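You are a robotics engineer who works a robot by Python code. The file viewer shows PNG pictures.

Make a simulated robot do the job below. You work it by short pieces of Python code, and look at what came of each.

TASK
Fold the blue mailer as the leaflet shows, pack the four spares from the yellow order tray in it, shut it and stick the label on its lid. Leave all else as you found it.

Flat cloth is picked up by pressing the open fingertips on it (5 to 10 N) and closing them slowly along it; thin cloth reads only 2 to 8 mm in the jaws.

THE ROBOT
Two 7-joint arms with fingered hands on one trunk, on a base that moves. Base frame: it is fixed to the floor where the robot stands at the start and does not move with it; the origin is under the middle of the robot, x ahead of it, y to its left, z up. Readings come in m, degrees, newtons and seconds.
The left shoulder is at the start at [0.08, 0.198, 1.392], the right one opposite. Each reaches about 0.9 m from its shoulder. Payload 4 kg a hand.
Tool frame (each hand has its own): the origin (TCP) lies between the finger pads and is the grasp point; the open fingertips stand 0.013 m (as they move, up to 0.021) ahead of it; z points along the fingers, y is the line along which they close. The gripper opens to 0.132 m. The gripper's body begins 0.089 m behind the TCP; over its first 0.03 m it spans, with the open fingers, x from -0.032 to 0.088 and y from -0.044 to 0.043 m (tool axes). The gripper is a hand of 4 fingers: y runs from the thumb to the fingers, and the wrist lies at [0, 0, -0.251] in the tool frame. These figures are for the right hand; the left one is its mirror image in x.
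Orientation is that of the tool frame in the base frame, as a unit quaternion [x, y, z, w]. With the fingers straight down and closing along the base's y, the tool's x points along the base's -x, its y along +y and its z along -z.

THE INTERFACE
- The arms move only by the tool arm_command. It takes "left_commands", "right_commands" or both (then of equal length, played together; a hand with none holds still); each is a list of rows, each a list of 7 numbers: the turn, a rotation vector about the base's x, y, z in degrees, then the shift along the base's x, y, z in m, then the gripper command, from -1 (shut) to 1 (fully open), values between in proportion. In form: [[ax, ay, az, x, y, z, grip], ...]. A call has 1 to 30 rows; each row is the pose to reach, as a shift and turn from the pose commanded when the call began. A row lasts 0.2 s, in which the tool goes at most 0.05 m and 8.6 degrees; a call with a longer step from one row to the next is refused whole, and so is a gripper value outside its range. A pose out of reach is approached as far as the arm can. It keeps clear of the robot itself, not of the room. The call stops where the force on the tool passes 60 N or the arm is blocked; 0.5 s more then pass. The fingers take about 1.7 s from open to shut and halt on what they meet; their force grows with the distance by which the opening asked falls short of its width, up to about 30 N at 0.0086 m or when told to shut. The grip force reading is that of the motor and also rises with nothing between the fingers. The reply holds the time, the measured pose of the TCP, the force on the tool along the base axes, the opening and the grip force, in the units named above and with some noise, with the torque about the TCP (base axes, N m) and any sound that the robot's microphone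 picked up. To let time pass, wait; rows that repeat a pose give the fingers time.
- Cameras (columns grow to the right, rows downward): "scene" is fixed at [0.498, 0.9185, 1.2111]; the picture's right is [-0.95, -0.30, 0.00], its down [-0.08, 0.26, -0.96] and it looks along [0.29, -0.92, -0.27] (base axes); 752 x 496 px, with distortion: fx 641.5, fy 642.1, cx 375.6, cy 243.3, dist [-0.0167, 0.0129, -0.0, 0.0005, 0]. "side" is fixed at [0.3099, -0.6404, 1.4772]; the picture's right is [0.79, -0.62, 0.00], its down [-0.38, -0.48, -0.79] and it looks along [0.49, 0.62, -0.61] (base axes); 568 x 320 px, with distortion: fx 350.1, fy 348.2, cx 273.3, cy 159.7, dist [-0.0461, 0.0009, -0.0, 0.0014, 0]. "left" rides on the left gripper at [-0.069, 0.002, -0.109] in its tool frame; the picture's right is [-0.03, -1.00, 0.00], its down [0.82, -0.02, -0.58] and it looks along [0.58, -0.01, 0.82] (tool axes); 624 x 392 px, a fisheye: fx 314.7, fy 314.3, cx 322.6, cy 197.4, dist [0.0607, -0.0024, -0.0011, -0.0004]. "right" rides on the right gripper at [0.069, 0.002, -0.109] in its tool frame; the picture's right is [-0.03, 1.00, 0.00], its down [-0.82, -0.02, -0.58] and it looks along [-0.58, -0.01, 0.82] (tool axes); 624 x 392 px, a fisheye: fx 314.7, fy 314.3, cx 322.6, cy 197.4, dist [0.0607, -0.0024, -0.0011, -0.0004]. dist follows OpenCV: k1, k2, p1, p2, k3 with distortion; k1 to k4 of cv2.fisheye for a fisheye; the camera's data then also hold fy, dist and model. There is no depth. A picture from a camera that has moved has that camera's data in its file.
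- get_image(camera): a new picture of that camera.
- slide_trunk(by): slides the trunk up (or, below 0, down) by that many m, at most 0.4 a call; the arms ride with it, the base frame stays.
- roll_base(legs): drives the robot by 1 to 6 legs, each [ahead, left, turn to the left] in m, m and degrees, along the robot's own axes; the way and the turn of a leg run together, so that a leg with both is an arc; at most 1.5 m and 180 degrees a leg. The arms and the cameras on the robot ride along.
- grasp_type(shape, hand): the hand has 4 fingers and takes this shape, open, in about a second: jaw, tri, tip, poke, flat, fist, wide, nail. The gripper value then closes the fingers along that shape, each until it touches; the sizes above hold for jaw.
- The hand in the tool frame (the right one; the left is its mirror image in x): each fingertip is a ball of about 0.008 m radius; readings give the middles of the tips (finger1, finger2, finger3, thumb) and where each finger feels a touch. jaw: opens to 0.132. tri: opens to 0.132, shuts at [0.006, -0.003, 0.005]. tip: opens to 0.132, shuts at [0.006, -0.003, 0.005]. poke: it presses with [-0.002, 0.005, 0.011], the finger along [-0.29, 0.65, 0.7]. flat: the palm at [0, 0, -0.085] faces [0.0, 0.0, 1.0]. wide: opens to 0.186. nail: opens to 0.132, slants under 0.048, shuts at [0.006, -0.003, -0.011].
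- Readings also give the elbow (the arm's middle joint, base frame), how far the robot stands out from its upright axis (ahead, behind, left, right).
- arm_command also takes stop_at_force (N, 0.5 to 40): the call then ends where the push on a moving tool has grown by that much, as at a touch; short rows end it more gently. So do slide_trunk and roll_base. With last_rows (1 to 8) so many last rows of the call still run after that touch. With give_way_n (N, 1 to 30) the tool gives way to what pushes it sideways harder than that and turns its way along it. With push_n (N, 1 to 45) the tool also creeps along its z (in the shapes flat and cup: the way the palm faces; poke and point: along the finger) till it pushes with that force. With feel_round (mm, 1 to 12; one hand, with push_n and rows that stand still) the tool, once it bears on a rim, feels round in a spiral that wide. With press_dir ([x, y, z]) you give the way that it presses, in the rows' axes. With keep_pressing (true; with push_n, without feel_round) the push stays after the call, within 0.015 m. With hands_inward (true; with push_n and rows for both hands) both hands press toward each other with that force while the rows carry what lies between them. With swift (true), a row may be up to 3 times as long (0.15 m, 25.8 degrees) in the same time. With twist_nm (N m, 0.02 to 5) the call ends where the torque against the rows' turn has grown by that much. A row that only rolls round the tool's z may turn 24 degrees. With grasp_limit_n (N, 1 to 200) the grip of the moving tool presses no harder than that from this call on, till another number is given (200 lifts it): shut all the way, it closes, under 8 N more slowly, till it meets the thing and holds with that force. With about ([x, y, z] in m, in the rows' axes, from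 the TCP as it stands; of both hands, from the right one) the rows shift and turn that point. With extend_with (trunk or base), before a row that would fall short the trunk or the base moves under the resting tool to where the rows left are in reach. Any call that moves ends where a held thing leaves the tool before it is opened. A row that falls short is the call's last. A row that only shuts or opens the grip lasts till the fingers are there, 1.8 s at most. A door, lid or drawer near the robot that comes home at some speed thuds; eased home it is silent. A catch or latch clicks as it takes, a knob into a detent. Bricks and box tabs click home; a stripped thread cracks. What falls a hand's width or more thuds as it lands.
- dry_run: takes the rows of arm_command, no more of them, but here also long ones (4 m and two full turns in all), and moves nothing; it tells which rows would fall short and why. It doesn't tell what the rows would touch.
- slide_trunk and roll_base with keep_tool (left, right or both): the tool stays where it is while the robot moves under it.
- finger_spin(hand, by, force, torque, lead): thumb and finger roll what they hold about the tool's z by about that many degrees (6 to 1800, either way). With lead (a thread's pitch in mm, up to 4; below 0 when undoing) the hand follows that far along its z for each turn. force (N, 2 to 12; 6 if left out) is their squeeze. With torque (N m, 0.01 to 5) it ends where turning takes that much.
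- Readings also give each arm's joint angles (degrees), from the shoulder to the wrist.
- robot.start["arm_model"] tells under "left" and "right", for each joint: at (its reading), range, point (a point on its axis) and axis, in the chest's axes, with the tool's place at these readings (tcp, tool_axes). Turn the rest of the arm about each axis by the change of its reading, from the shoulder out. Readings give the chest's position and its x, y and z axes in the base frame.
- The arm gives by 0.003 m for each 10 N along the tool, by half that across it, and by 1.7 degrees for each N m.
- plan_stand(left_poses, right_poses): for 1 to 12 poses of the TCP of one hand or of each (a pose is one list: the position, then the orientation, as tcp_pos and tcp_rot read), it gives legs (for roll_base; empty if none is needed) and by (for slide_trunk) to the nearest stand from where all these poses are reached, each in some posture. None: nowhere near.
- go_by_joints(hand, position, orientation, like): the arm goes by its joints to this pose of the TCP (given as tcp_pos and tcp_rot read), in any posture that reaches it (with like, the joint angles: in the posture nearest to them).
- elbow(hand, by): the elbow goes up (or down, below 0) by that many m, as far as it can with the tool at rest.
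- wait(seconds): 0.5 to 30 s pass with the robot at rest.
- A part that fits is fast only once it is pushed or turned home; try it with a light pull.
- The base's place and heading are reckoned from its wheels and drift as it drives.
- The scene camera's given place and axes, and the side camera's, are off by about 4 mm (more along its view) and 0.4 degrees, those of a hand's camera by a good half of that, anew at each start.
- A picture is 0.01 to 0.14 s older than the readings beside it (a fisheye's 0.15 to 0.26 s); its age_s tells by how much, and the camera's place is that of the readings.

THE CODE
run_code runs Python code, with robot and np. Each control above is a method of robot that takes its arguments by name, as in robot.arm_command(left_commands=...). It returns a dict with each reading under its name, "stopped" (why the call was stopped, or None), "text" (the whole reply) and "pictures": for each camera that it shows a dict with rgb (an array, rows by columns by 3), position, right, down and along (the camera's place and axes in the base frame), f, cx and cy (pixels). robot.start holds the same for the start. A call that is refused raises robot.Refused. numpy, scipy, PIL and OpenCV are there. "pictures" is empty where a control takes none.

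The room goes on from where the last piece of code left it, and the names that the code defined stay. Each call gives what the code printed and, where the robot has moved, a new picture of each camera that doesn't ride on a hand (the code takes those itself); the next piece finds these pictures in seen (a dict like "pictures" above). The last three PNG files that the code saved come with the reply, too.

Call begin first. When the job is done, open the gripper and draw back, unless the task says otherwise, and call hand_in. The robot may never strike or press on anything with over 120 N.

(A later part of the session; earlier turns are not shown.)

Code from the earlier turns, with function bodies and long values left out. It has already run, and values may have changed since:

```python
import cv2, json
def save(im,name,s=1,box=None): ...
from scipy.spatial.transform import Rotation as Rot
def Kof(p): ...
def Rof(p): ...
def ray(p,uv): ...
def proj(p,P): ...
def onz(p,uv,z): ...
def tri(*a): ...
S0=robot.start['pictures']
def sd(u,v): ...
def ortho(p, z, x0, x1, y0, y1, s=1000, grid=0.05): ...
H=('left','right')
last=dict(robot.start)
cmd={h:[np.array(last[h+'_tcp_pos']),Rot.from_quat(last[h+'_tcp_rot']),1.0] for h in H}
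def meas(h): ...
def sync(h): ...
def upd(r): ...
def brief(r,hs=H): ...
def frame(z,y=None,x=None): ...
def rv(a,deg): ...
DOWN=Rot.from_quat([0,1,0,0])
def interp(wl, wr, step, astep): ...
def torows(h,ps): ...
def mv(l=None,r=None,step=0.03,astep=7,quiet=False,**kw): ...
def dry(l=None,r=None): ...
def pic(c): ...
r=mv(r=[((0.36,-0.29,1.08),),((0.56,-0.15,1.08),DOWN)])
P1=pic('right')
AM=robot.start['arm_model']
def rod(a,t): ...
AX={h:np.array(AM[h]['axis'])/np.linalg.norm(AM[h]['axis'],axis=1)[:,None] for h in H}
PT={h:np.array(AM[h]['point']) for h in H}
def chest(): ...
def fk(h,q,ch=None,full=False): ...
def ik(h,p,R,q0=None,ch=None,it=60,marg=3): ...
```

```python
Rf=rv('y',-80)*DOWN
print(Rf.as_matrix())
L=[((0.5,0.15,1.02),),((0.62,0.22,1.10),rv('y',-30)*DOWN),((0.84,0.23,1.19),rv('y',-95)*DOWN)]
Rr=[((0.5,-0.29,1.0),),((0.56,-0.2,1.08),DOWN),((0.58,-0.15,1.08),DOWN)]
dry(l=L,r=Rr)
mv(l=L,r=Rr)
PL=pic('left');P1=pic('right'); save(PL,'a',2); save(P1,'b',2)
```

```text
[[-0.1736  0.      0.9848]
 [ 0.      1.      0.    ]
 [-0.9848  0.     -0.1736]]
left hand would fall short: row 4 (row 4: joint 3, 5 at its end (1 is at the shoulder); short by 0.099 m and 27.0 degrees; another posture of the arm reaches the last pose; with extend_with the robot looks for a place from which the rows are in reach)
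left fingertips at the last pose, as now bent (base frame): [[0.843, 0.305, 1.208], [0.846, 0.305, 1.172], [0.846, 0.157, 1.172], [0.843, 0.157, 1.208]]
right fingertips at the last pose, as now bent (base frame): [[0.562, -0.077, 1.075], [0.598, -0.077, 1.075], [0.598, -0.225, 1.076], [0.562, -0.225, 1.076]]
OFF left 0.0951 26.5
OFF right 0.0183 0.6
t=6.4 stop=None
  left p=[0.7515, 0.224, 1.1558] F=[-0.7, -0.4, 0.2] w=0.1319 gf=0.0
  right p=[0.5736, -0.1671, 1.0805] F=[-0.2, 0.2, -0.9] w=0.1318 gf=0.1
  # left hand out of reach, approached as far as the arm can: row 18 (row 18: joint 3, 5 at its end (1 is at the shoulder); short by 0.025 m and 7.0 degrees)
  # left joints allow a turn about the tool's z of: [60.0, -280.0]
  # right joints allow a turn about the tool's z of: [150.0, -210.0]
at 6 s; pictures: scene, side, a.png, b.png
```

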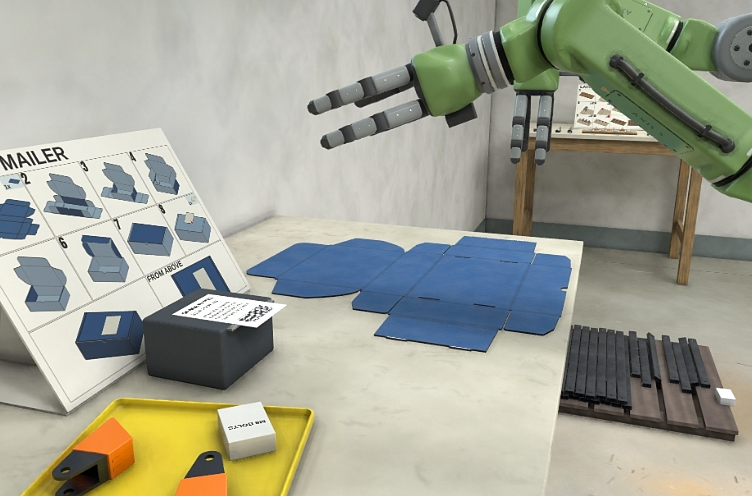

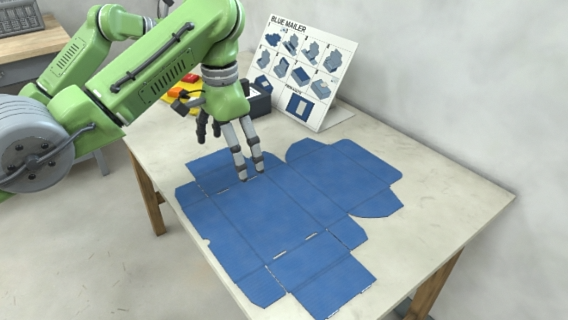

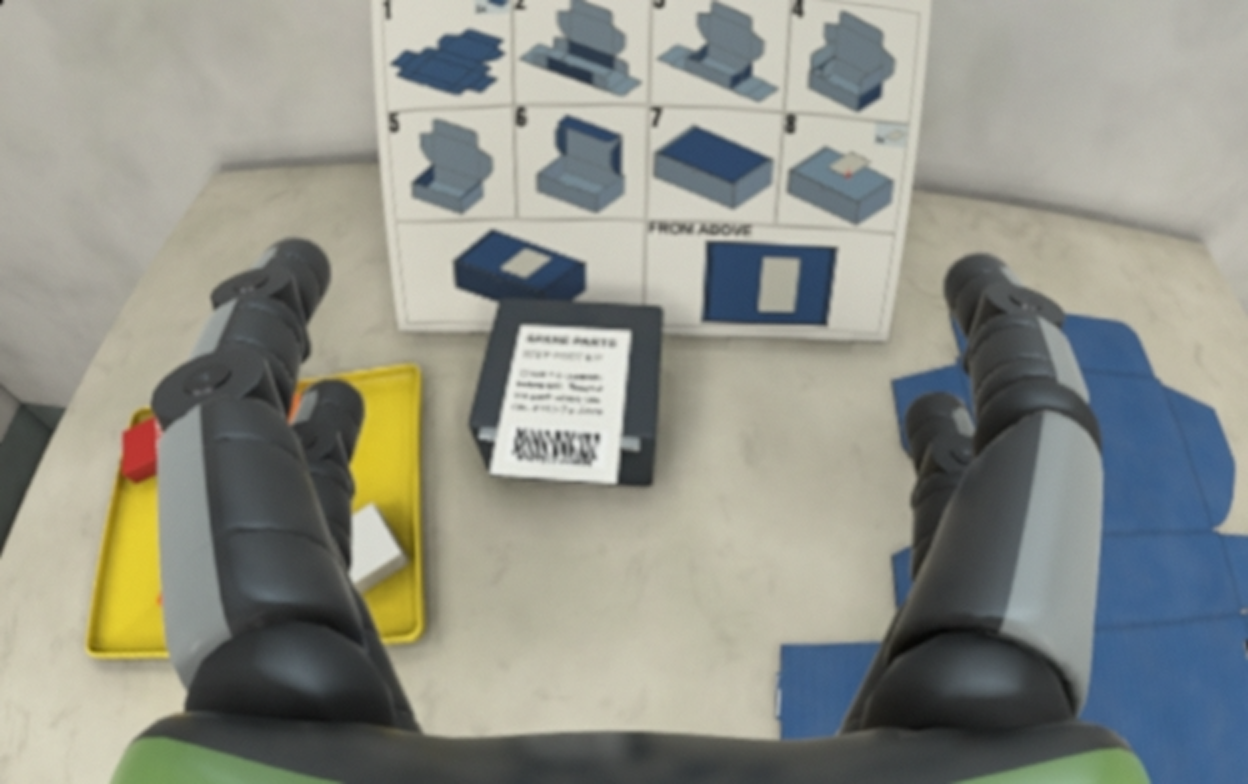

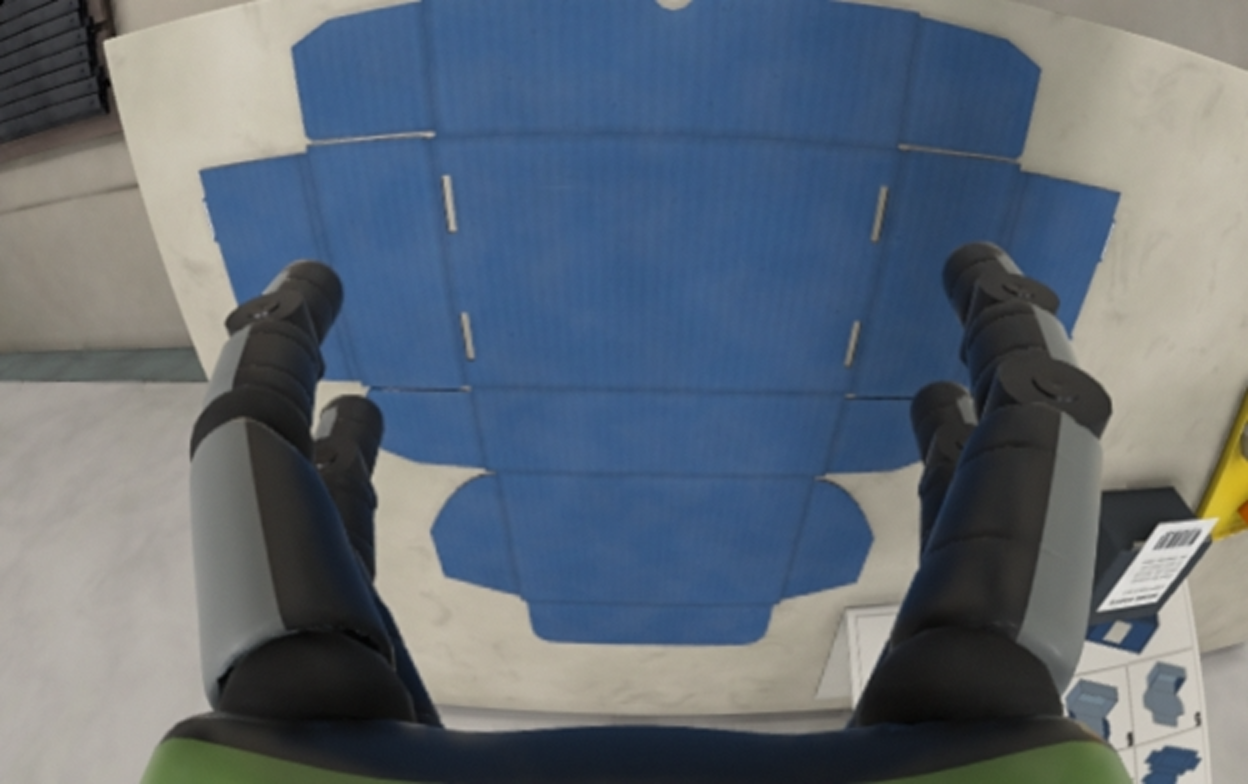

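```python
print(last['left_joint angles'],last['left_elbow'],last['right_joint angles'],last['right_elbow'],last['chest position'])
def plane_view(p,o,u,v,w,h,s):
    # o top-left, u right, v down
    a=np.arange(0,w,1/s);b=np.arange(0,h,1/s);A,B=np.meshgrid(a,b)
    uv=proj(p,np.array(o)+A.reshape(-1,1)*np.array(u)+B.reshape(-1,1)*np.array(v)).astype(np.float32)
    return cv2.remap(np.ascontiguousarray(p['rgb']),uv[:,0].reshape(A.shape),uv[:,1].reshape(A.shape),cv2.INTER_CUBIC)
def avgpic(c,n=4):
    ps=[pic(c) for _ in range(n)]; p=dict(ps[-1]); p['rgb']=np.mean([q['rgb'] for q in ps],0).round().astype(np.uint8); return p
SC=avgpic('scene');PL=avgpic('left')
TRc=tri((S0['scene'],(160,127.5)),(S0['side'],sd(686,129)))
BR=tri((S0['scene'],(250,289)),(S0['side'],sd(563,393)))
BL=tri((S0['scene'],(68,411)),(PL,(199,165)))
print(TRc,BR,BL)
u=BR[0]-BL[0];w=np.linalg.norm(u);u/=w;v=BR[0]-TRc[0];v-=u*(v@u);hh=np.linalg.norm(v);v/=hh
save(plane_view(SC,BL[0]-v*hh,u,v,w,hh,3400),'a')
save(plane_view(PL,BL[0]-v*hh,u,v,w,hh,3400),'b')
P1=avgpic('right')
save(ortho(P1,0.847,0.46,1.1,-0.5,0.2,s=2000),'c')
```

```text
[2.9, 13.4, 21.9, 90.6, 163.9, 67.1, -110.6] [0.2444, 0.2069, 1.1003] [-3.9, 9.5, 77.9, 27.0, 117.1, 150.7, 31.3] [0.2728, -0.1824, 1.2415] [0.0045, 0.0, 1.3783]
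(array([1.1488, 0.0198, 1.1136]), [0.0029, 0.0029]) (array([1.0035, 0.0197, 0.8533]), [0.0057, 0.0057]) (array([0.9962, 0.4351, 0.8538]), [0.001, 0.001])
at 6 s; pictures: a.png, b.png, c.png
```

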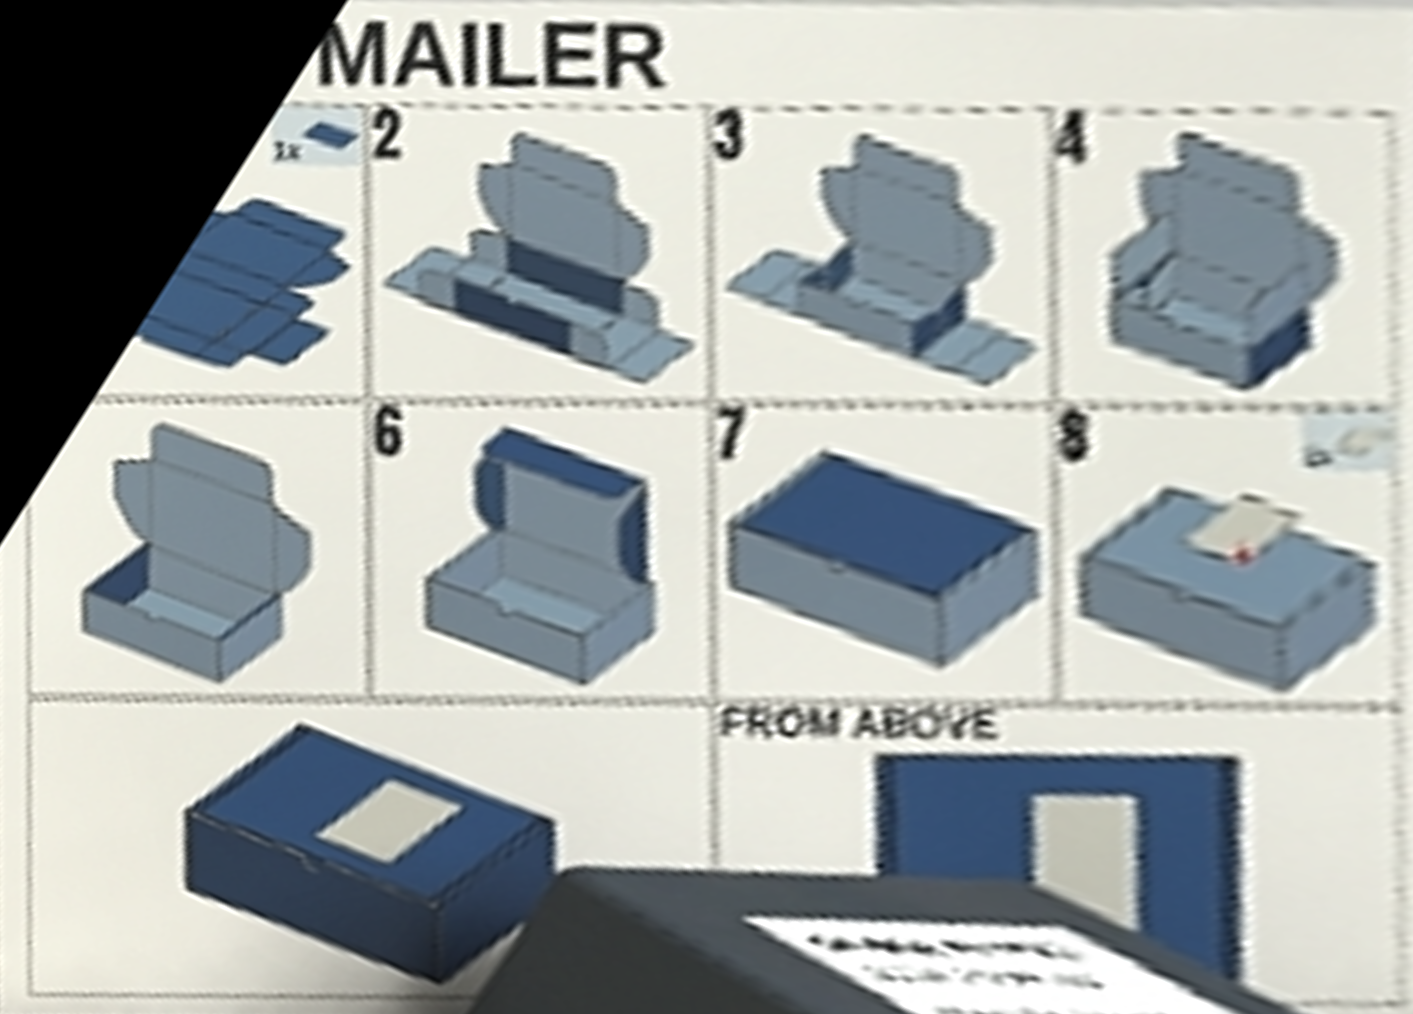

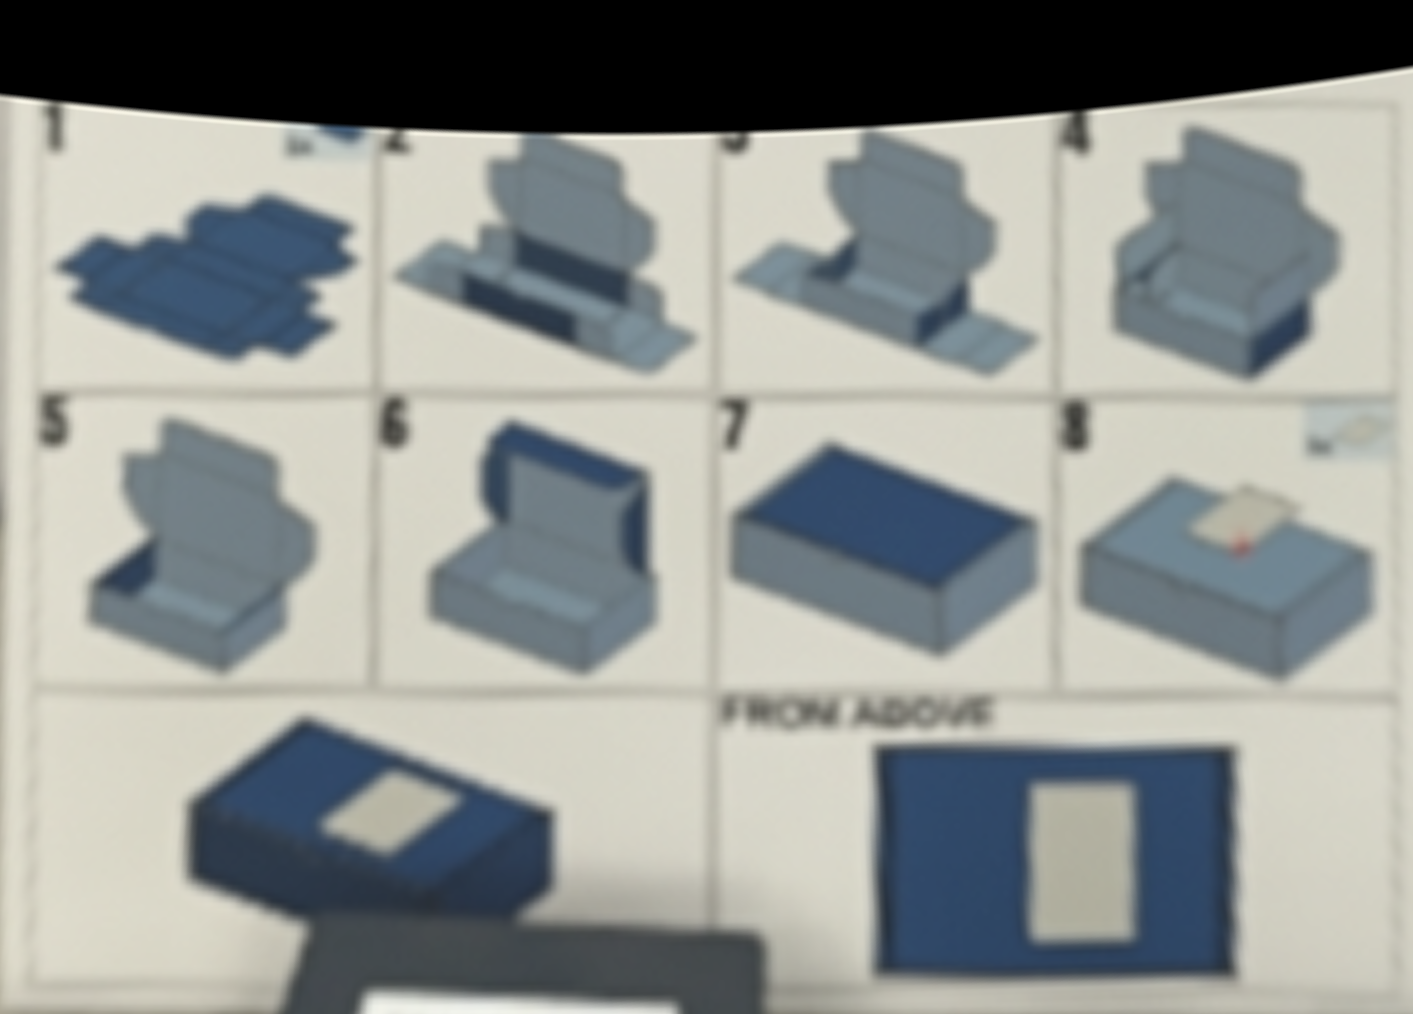

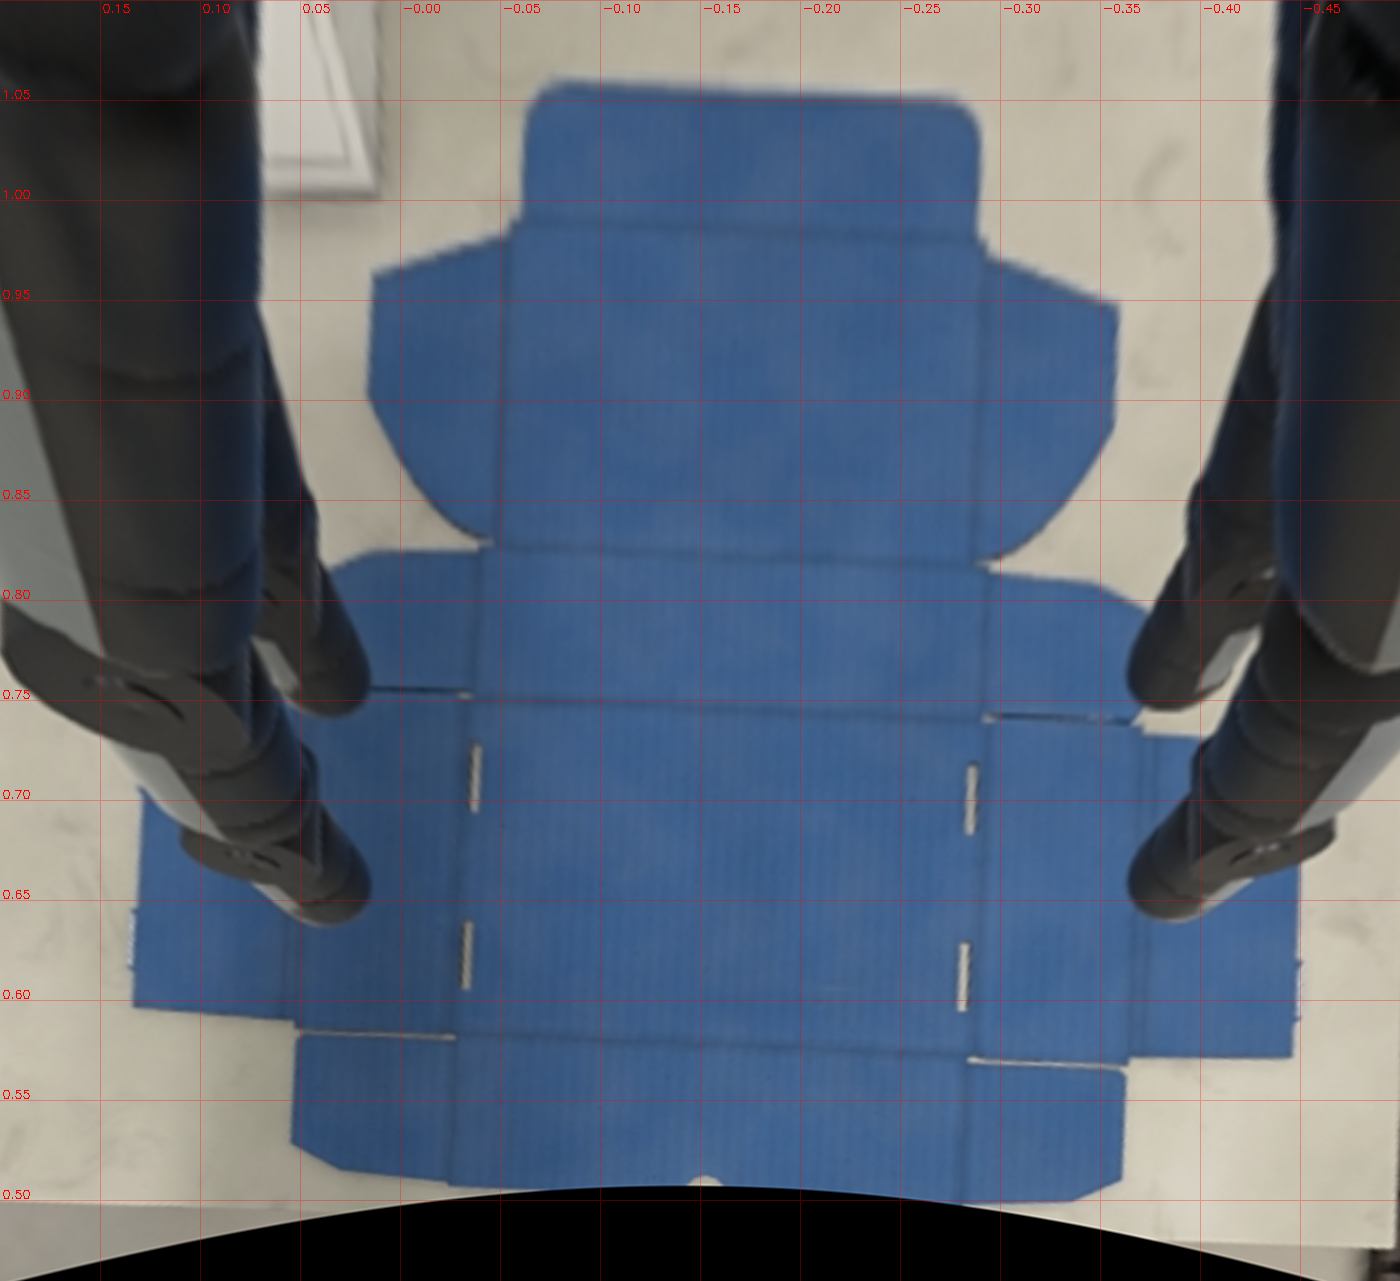

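```python
def ok(l=None,r=None,verbose=True):
    if isinstance(l,tuple): l=[l]
    if isinstance(r,tuple): r=[r]
    out=interp(l,r,0.2,45)
    res=robot.dry_run(**{h+'_commands':torows(h,out[h]) for h in out})
    good='every row is in reach' in res['text']
    if not good and verbose: print('DRY:',res['text'])
    return good
def go(l=None,r=None,**kw):
    if not ok(l,r): raise RuntimeError('not in reach')
    return mv(l=l,r=r,**kw)
def shape(h,s):
    r=upd(robot.grasp_type(shape=s,hand=h)); cmd[h][2]=1.0; return r
RA=frame((0,0,-1),y=(1,0,0))   # y along +x ; tool x = +y
RB=frame((0,0,-1),y=(-1,0,0))  # tool x = -y
print(RA.as_matrix())
go(l=[((0.6,0.25,1.1),rv('y',-30)*DOWN),((0.55,0.42,1.05),DOWN),((0.55,0.5,1.05),RA)])
print(last['left_joint angles'])
ims=[]
def snap(tag):
    p=pic('scene'); c=proj(p,meas('left')[0]+[0,0,0.05])[0].astype(int)
    im=p['rgb'][max(0,c[1]-150):c[1]+130,max(0,c[0]-170):c[0]+170].copy(); cv2.putText(im,tag,(5,15),0,.5,(255,0,0),1); ims.append(im); print(tag,last['left_grip_width'],last['left_fingertips'])
snap('jaw')
mv(l=(None,None,-1),quiet=True);snap('jaw shut')
shape('left','nail');snap('nail')
mv(l=(None,None,-0.3),quiet=True);snap('nail -.3')
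mv(l=(None,None,-0.6),quiet=True);snap('nail -.6')
mv(l=(None,None,-1),quiet=True);snap('nail -1')
save(np.vstack([np.hstack(ims[:3]),np.hstack(ims[3:6])]),'a',1.5)
ims=[]
for s in ['poke','flat','fist','wide','tri','tip']:
    shape('left',s);snap(s)
save(np.vstack([np.hstack(ims[:3]),np.hstack(ims[3:6])]),'b',1.5)
```

```text
[[ 0.  1.  0.]
 [ 1.  0.  0.]
 [ 0.  0. -1.]]
DRY: left hand would fall short: row 3, 4 (row 3: joint 4, 7 at its end (1 is at the shoulder); short by 0.029 m and 33.0 degrees; another posture of the arm reaches the last pose; with extend_with the robot looks for a place from which the rows are in reach)
left fingertips at the last pose, as now bent (base frame): [[0.623, 0.482, 1.044], [0.623, 0.518, 1.044], [0.475, 0.518, 1.043], [0.475, 0.482, 1.043]]
Traceback (most recent call last):
  File "code8", line 18, in <module>
    go(l=[((0.6,0.25,1.1),rv('y',-30)*DOWN),((0.55,0.42,1.05),DOWN),((0.55,0.5,1.05),RA)])
    ~~^^^^^^^^^^^^^^^^^^^^^^^^^^^^^^^^^^^^^^^^^^^^^^^^^^^^^^^^^^^^^^^^^^^^^^^^^^^^^^^^^^^^
  File "code8", line 11, in go
    if not ok(l,r): raise RuntimeError('not in reach')
                    ^^^^^^^^^^^^^^^^^^^^^^^^^^^^^^^^^^
RuntimeError: not in reach
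at 6 s; pictures: scene, side
```

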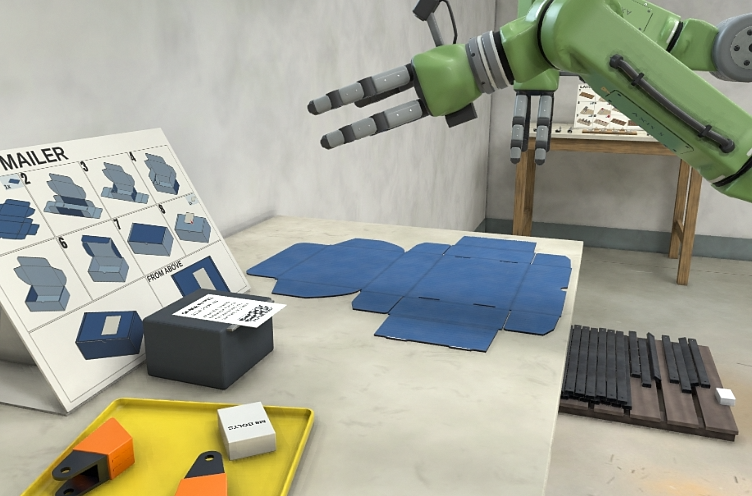

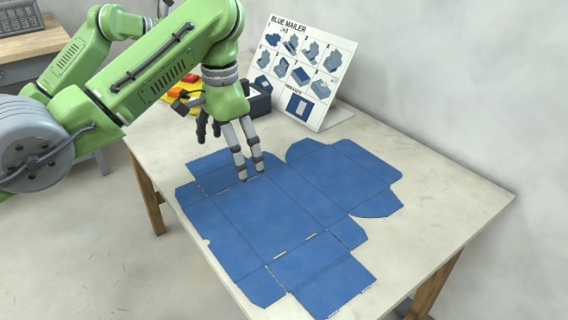

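```python
go(l=[((0.6,0.25,1.1),rv('y',-30)*DOWN),((0.55,0.42,1.05),DOWN),((0.55,0.5,1.05),RB)])
print(last['left_joint angles'])
ims=[]
def snap(tag):
    p=pic('scene'); c=proj(p,meas('left')[0]+[0,0,0.05])[0].astype(int)
    im=p['rgb'][max(0,c[1]-150):max(0,c[1]-150)+280,max(0,c[0]-170):max(0,c[0]-170)+340].copy(); cv2.putText(im,tag,(5,15),0,.5,(255,0,0),1); ims.append(im); print(tag,last['left_grip_width'],last['left_fingertips'])
snap('jaw')
mv(l=(None,None,-1),quiet=True);snap('jaw shut')
shape('left','nail');snap('nail')
mv(l=(None,None,-0.3),quiet=True);snap('nail -.3')
mv(l=(None,None,-0.6),quiet=True);snap('nail -.6')
mv(l=(None,None,-1),quiet=True);snap('nail -1')
save(np.vstack([np.hstack(ims[:3]),np.hstack(ims[3:6])]),'a',1.5)
ims=[]
for s in ['poke','flat','fist','wide','tri','tip']:
    shape('left',s);snap(s)
save(np.vstack([np.hstack(ims[:3]),np.hstack(ims[3:6])]),'b',1.5)
```

```text
t=12.8 stop=None
  left p=[0.5485, 0.4986, 1.0488] F=[-0.8, 0.0, 0.3] w=0.1319 gf=0.0
  # left joints allow a turn about the tool's z of: [90.0, -280.0]
[32.8, 34.5, 24.6, 53.1, 121.0, 146.3, -91.8]
jaw 0.1319 [[-0.018, 0.0745, 0.0048], [0.0176, 0.0738, 0.0049], [0.0183, -0.0734, 0.0052], [-0.0179, -0.0736, 0.0051]]
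jaw shut 0.0 [[-0.0181, 0.0029, 0.005], [0.0183, 0.005, 0.0047], [0.0177, -0.0059, 0.0057], [-0.0186, -0.0068, 0.0051]]
nail 0.121 [[-0.0183, 0.0685, 0.0067], [0.0175, 0.0693, 0.0065], [0.0171, -0.0695, 0.0065], [-0.0181, -0.0697, 0.0069]]
nail -.3 0.0476 [[-0.0178, 0.0296, -0.0104], [0.018, 0.0309, -0.0113], [0.0182, -0.0308, -0.0112], [-0.018, -0.0309, -0.0108]]
nail -.6 0.0254 [[-0.0176, 0.0209, -0.0112], [0.0177, 0.0207, -0.0111], [0.0185, -0.0214, -0.0108], [-0.0179, -0.0211, -0.011]]
nail -1 0.0 [[-0.0182, 0.0046, -0.0125], [0.0179, 0.0053, -0.0103], [0.0182, -0.0058, -0.011], [-0.0184, -0.0054, -0.0113]]
poke 0.0 [[-0.0183, 0.0084, -0.0283], [0.0178, 0.0101, -0.0307], [0.0179, -0.0095, -0.0304], [-0.0011, 0.0032, 0.0058]]
flat 0.0 [[-0.0185, 0.0198, 0.015], [0.0179, 0.0105, 0.0136], [0.0174, -0.01, 0.0128], [-0.0087, 0.0223, 0.0006]]
fist 0.0 [[-0.0174, -0.0195, -0.0072], [0.0183, 0.0026, 0.0081], [0.0178, -0.0052, 0.0089], [-0.0091, 0.0111, -0.0074]]
wide 0.1508 [[-0.0177, 0.081, 0.0021], [0.0182, 0.0774, 0.0043], [0.0177, -0.0825, 0.0022], [-0.0156, -0.0912, -0.0071]]
tri 0.132 [[-0.0173, 0.0755, 0.0047], [0.0185, 0.0748, 0.0049], [0.0183, -0.0751, 0.005], [-0.0179, -0.0761, 0.0053]]
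tip 0.132 [[-0.0173, 0.0755, 0.0047], [0.0183, 0.0753, 0.0051], [0.0183, -0.0751, 0.005], [-0.0174, -0.0742, 0.0043]]
at 31 s; pictures: scene, side, a.png, b.png
```

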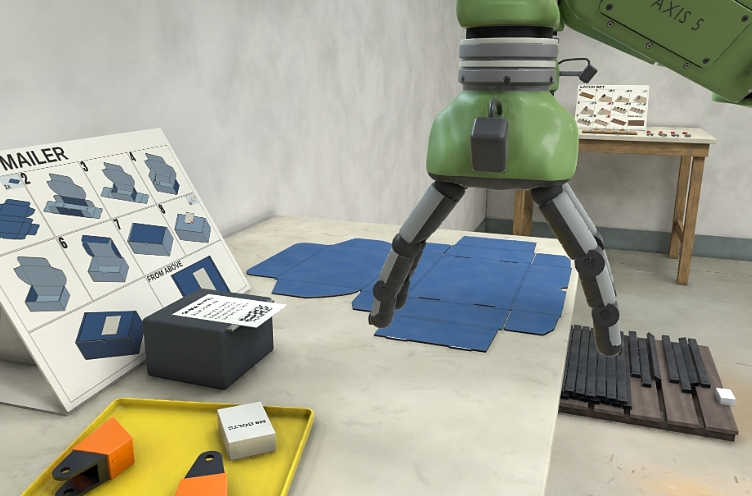

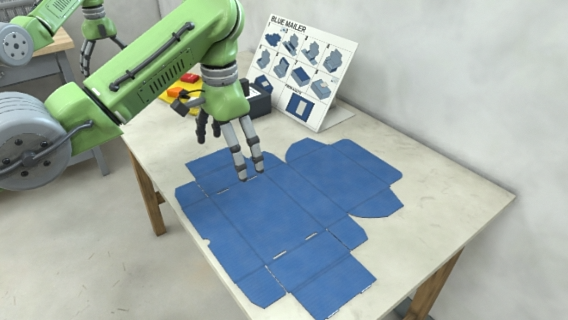

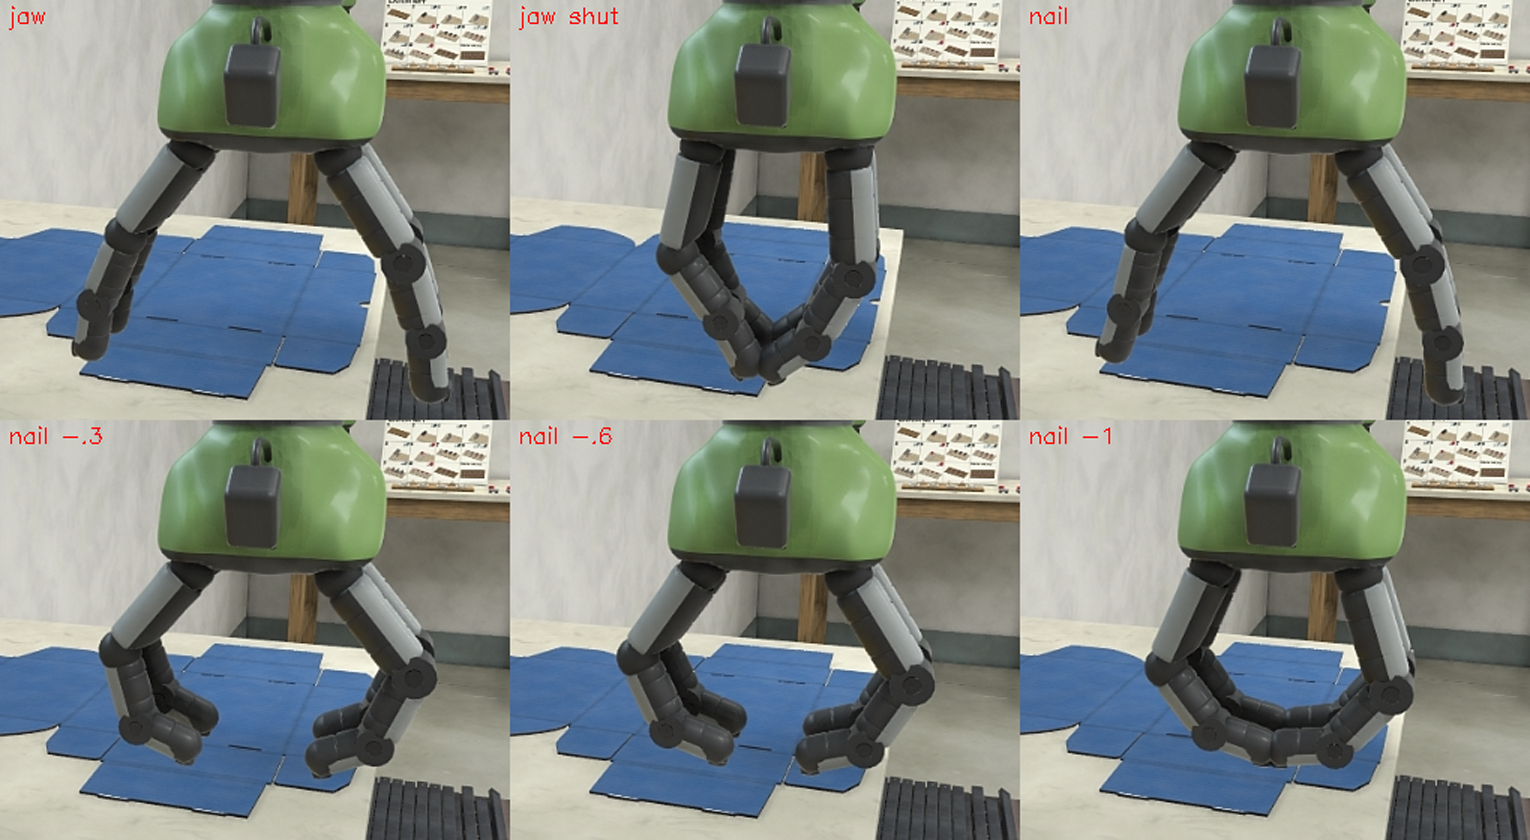

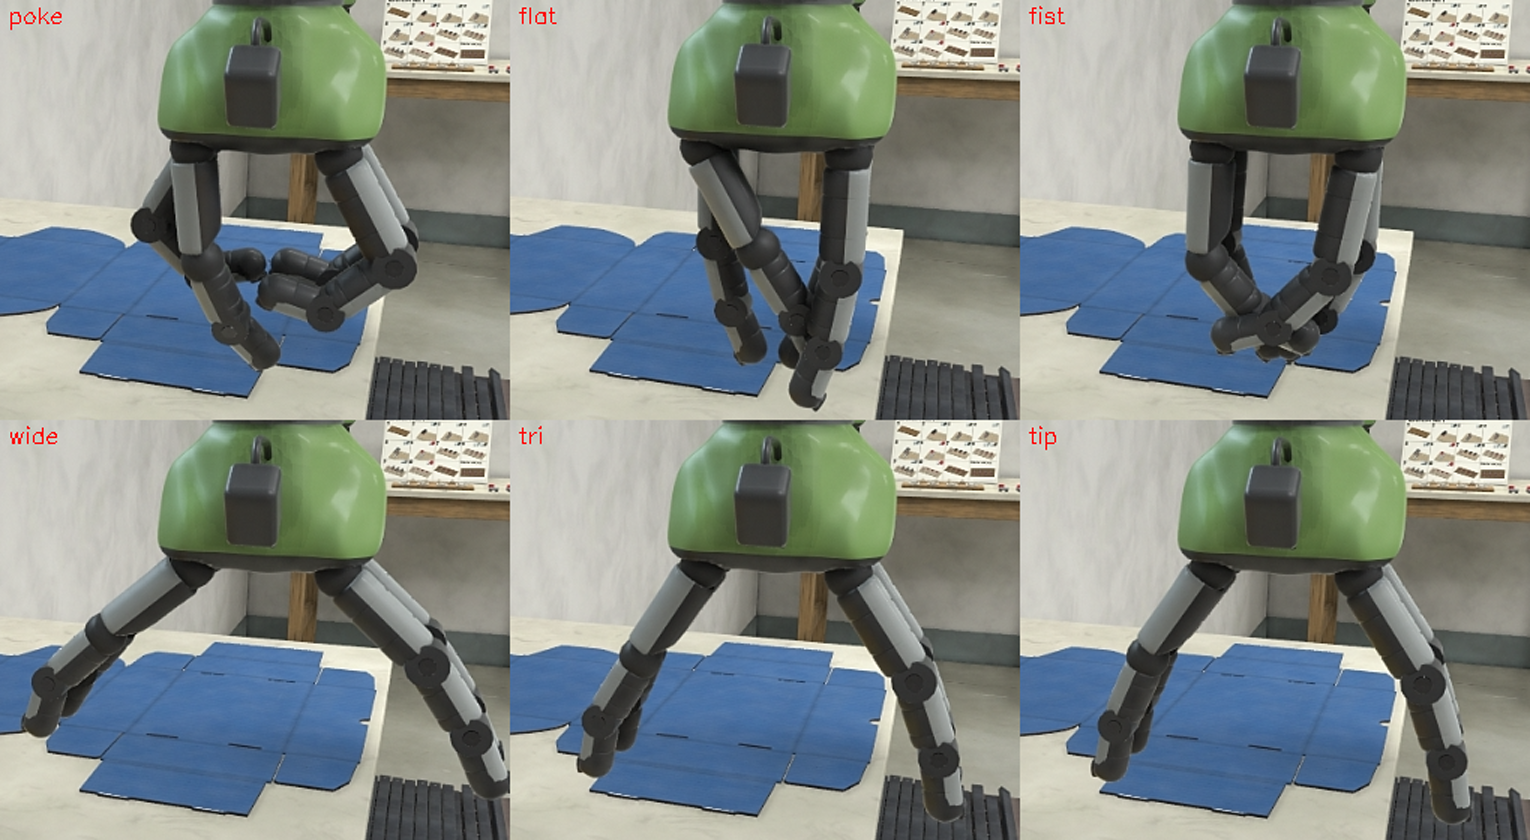

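```python
shape('left','jaw')
NL=rv('z',180)*DOWN; NR=DOWN
go(l=[((0.52,0.35,1.05),rv('z',45)*RB),((0.5,0.22,1.03),NL)],r=((0.5,-0.22,1.03),NR))
print(last['left_joint angles'],last['right_joint angles'],last['stands out'],last['chest position'])
a=pic('left');b=pic('right')
save(ortho(S0['right'],0.0,-0.1,1.2,-0.9,1.0,s=600,grid=0.1),'a')
save(np.hstack([a['rgb'],b['rgb']]),'b',1.3)
```

```text
t=35.5 stop=None
  left p=[0.4991, 0.2207, 1.0288] F=[-0.4, 0.2, 0.2] w=0.1320 gf=0.1
  right p=[0.5008, -0.2204, 1.0294] F=[0.1, 0.7, 0.4] w=0.1318 gf=0.1
  # left joints allow a turn about the tool's z of: [210.0, -160.0]
  # right joints allow a turn about the tool's z of: [160.0, -210.0]
[3.1, -7.1, 57.8, 67.6, 104.7, 165.0, 11.6] [3.3, -14.6, 76.1, 50.2, 121.7, 146.2, 28.2] [0.561, 0.275, 0.304, 0.303] [0.0021, -0.0001, 1.4143]
at 36 s; pictures: scene, side, a.png, b.png
```

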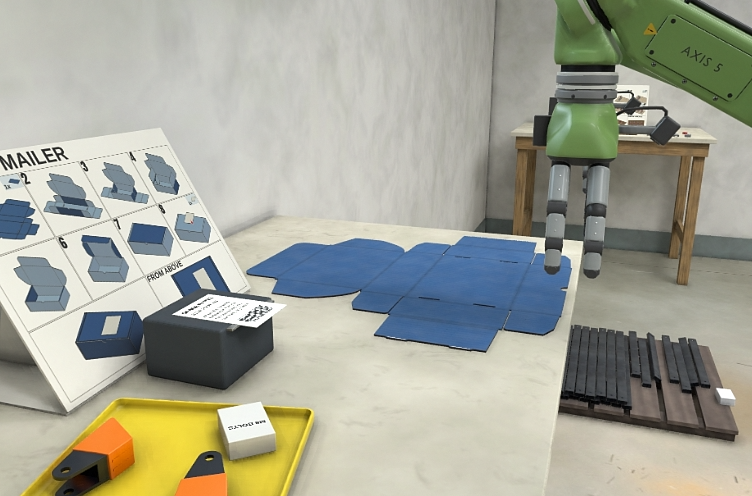

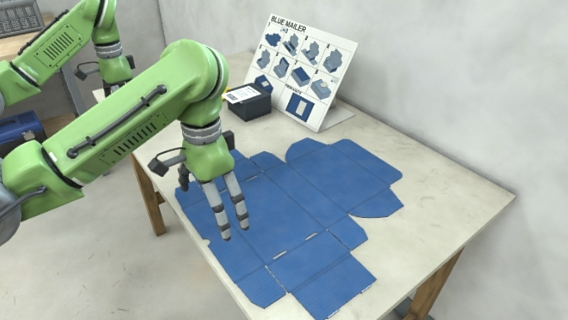

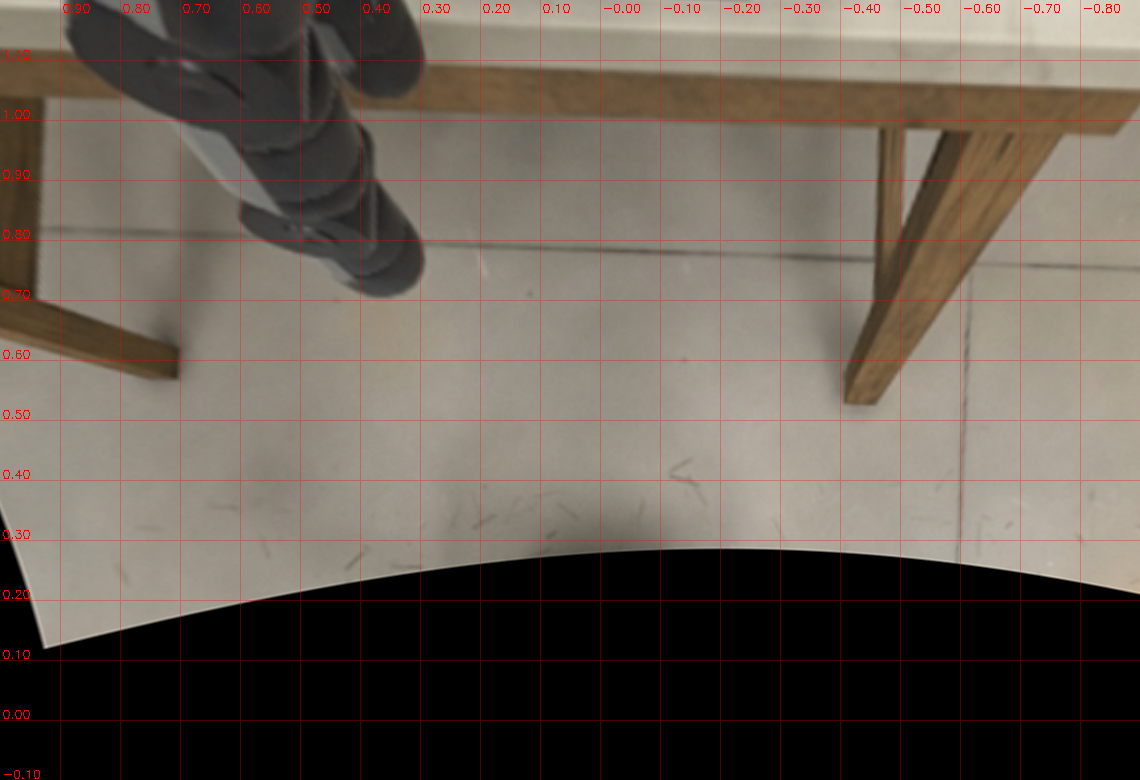

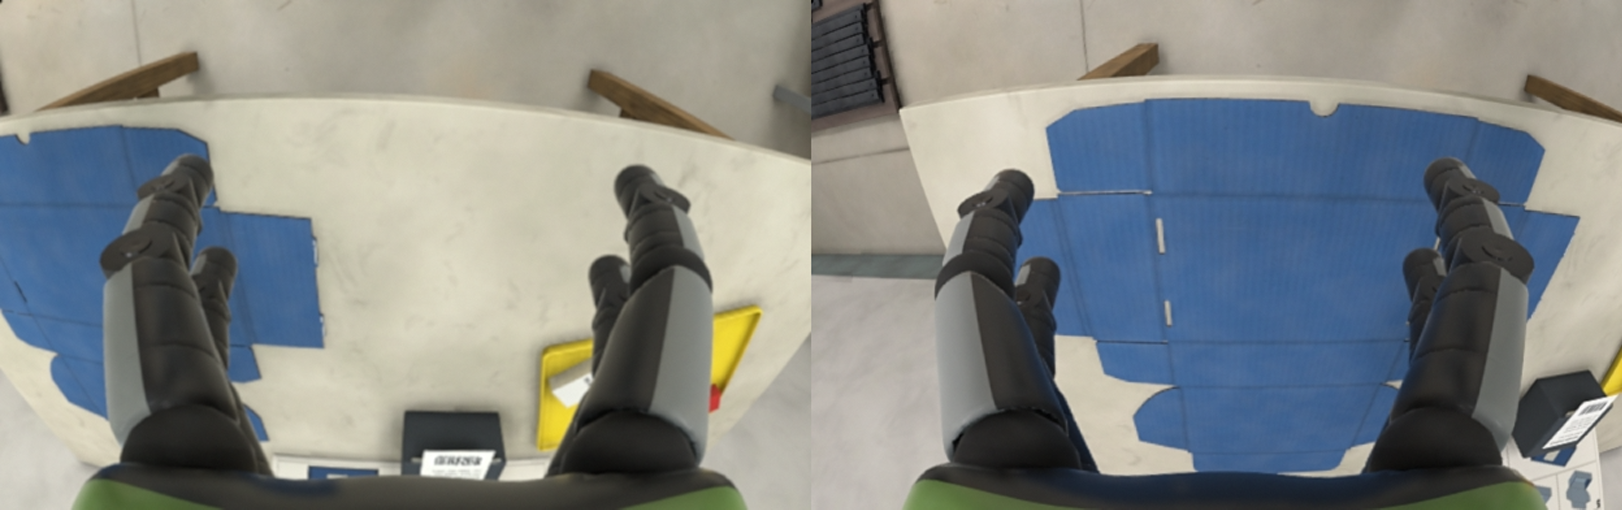

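```python
def roll(legs,**kw):
    r=upd(robot.roll_base(legs=legs,**kw))
    for h in H: sync(h)
    brief(r); print(r['robot x, y, heading'],r['chest position']); return r
def trunk(by,**kw):
    r=upd(robot.slide_trunk(by=by,**kw))
    for h in H: sync(h)
    brief(r); print(r['chest position']); return r
roll([[0.13,-0.14,0],[0,0,-2.1]])
a=avgpic('left',2);b=avgpic('right',2)
save(ortho(a,0.847,0.44,1.1,-0.52,0.2,s=1500),'a')
save(ortho(b,0.847,0.44,1.1,-0.52,0.2,s=1500),'b')
```

```text
t=37.6 stop=None
  left p=[0.6411, 0.0586, 1.0275] F=[-0.2, -0.2, -1.0] w=0.1320 gf=0.1
  right p=[0.625, -0.3807, 1.0289] F=[-0.5, 0.4, -0.1] w=0.1318 gf=0.1
[0.1313, -0.1419, -2.1] [0.1362, -0.1429, 1.4142]
at 38 s; pictures: scene, side, a.png, b.png
```

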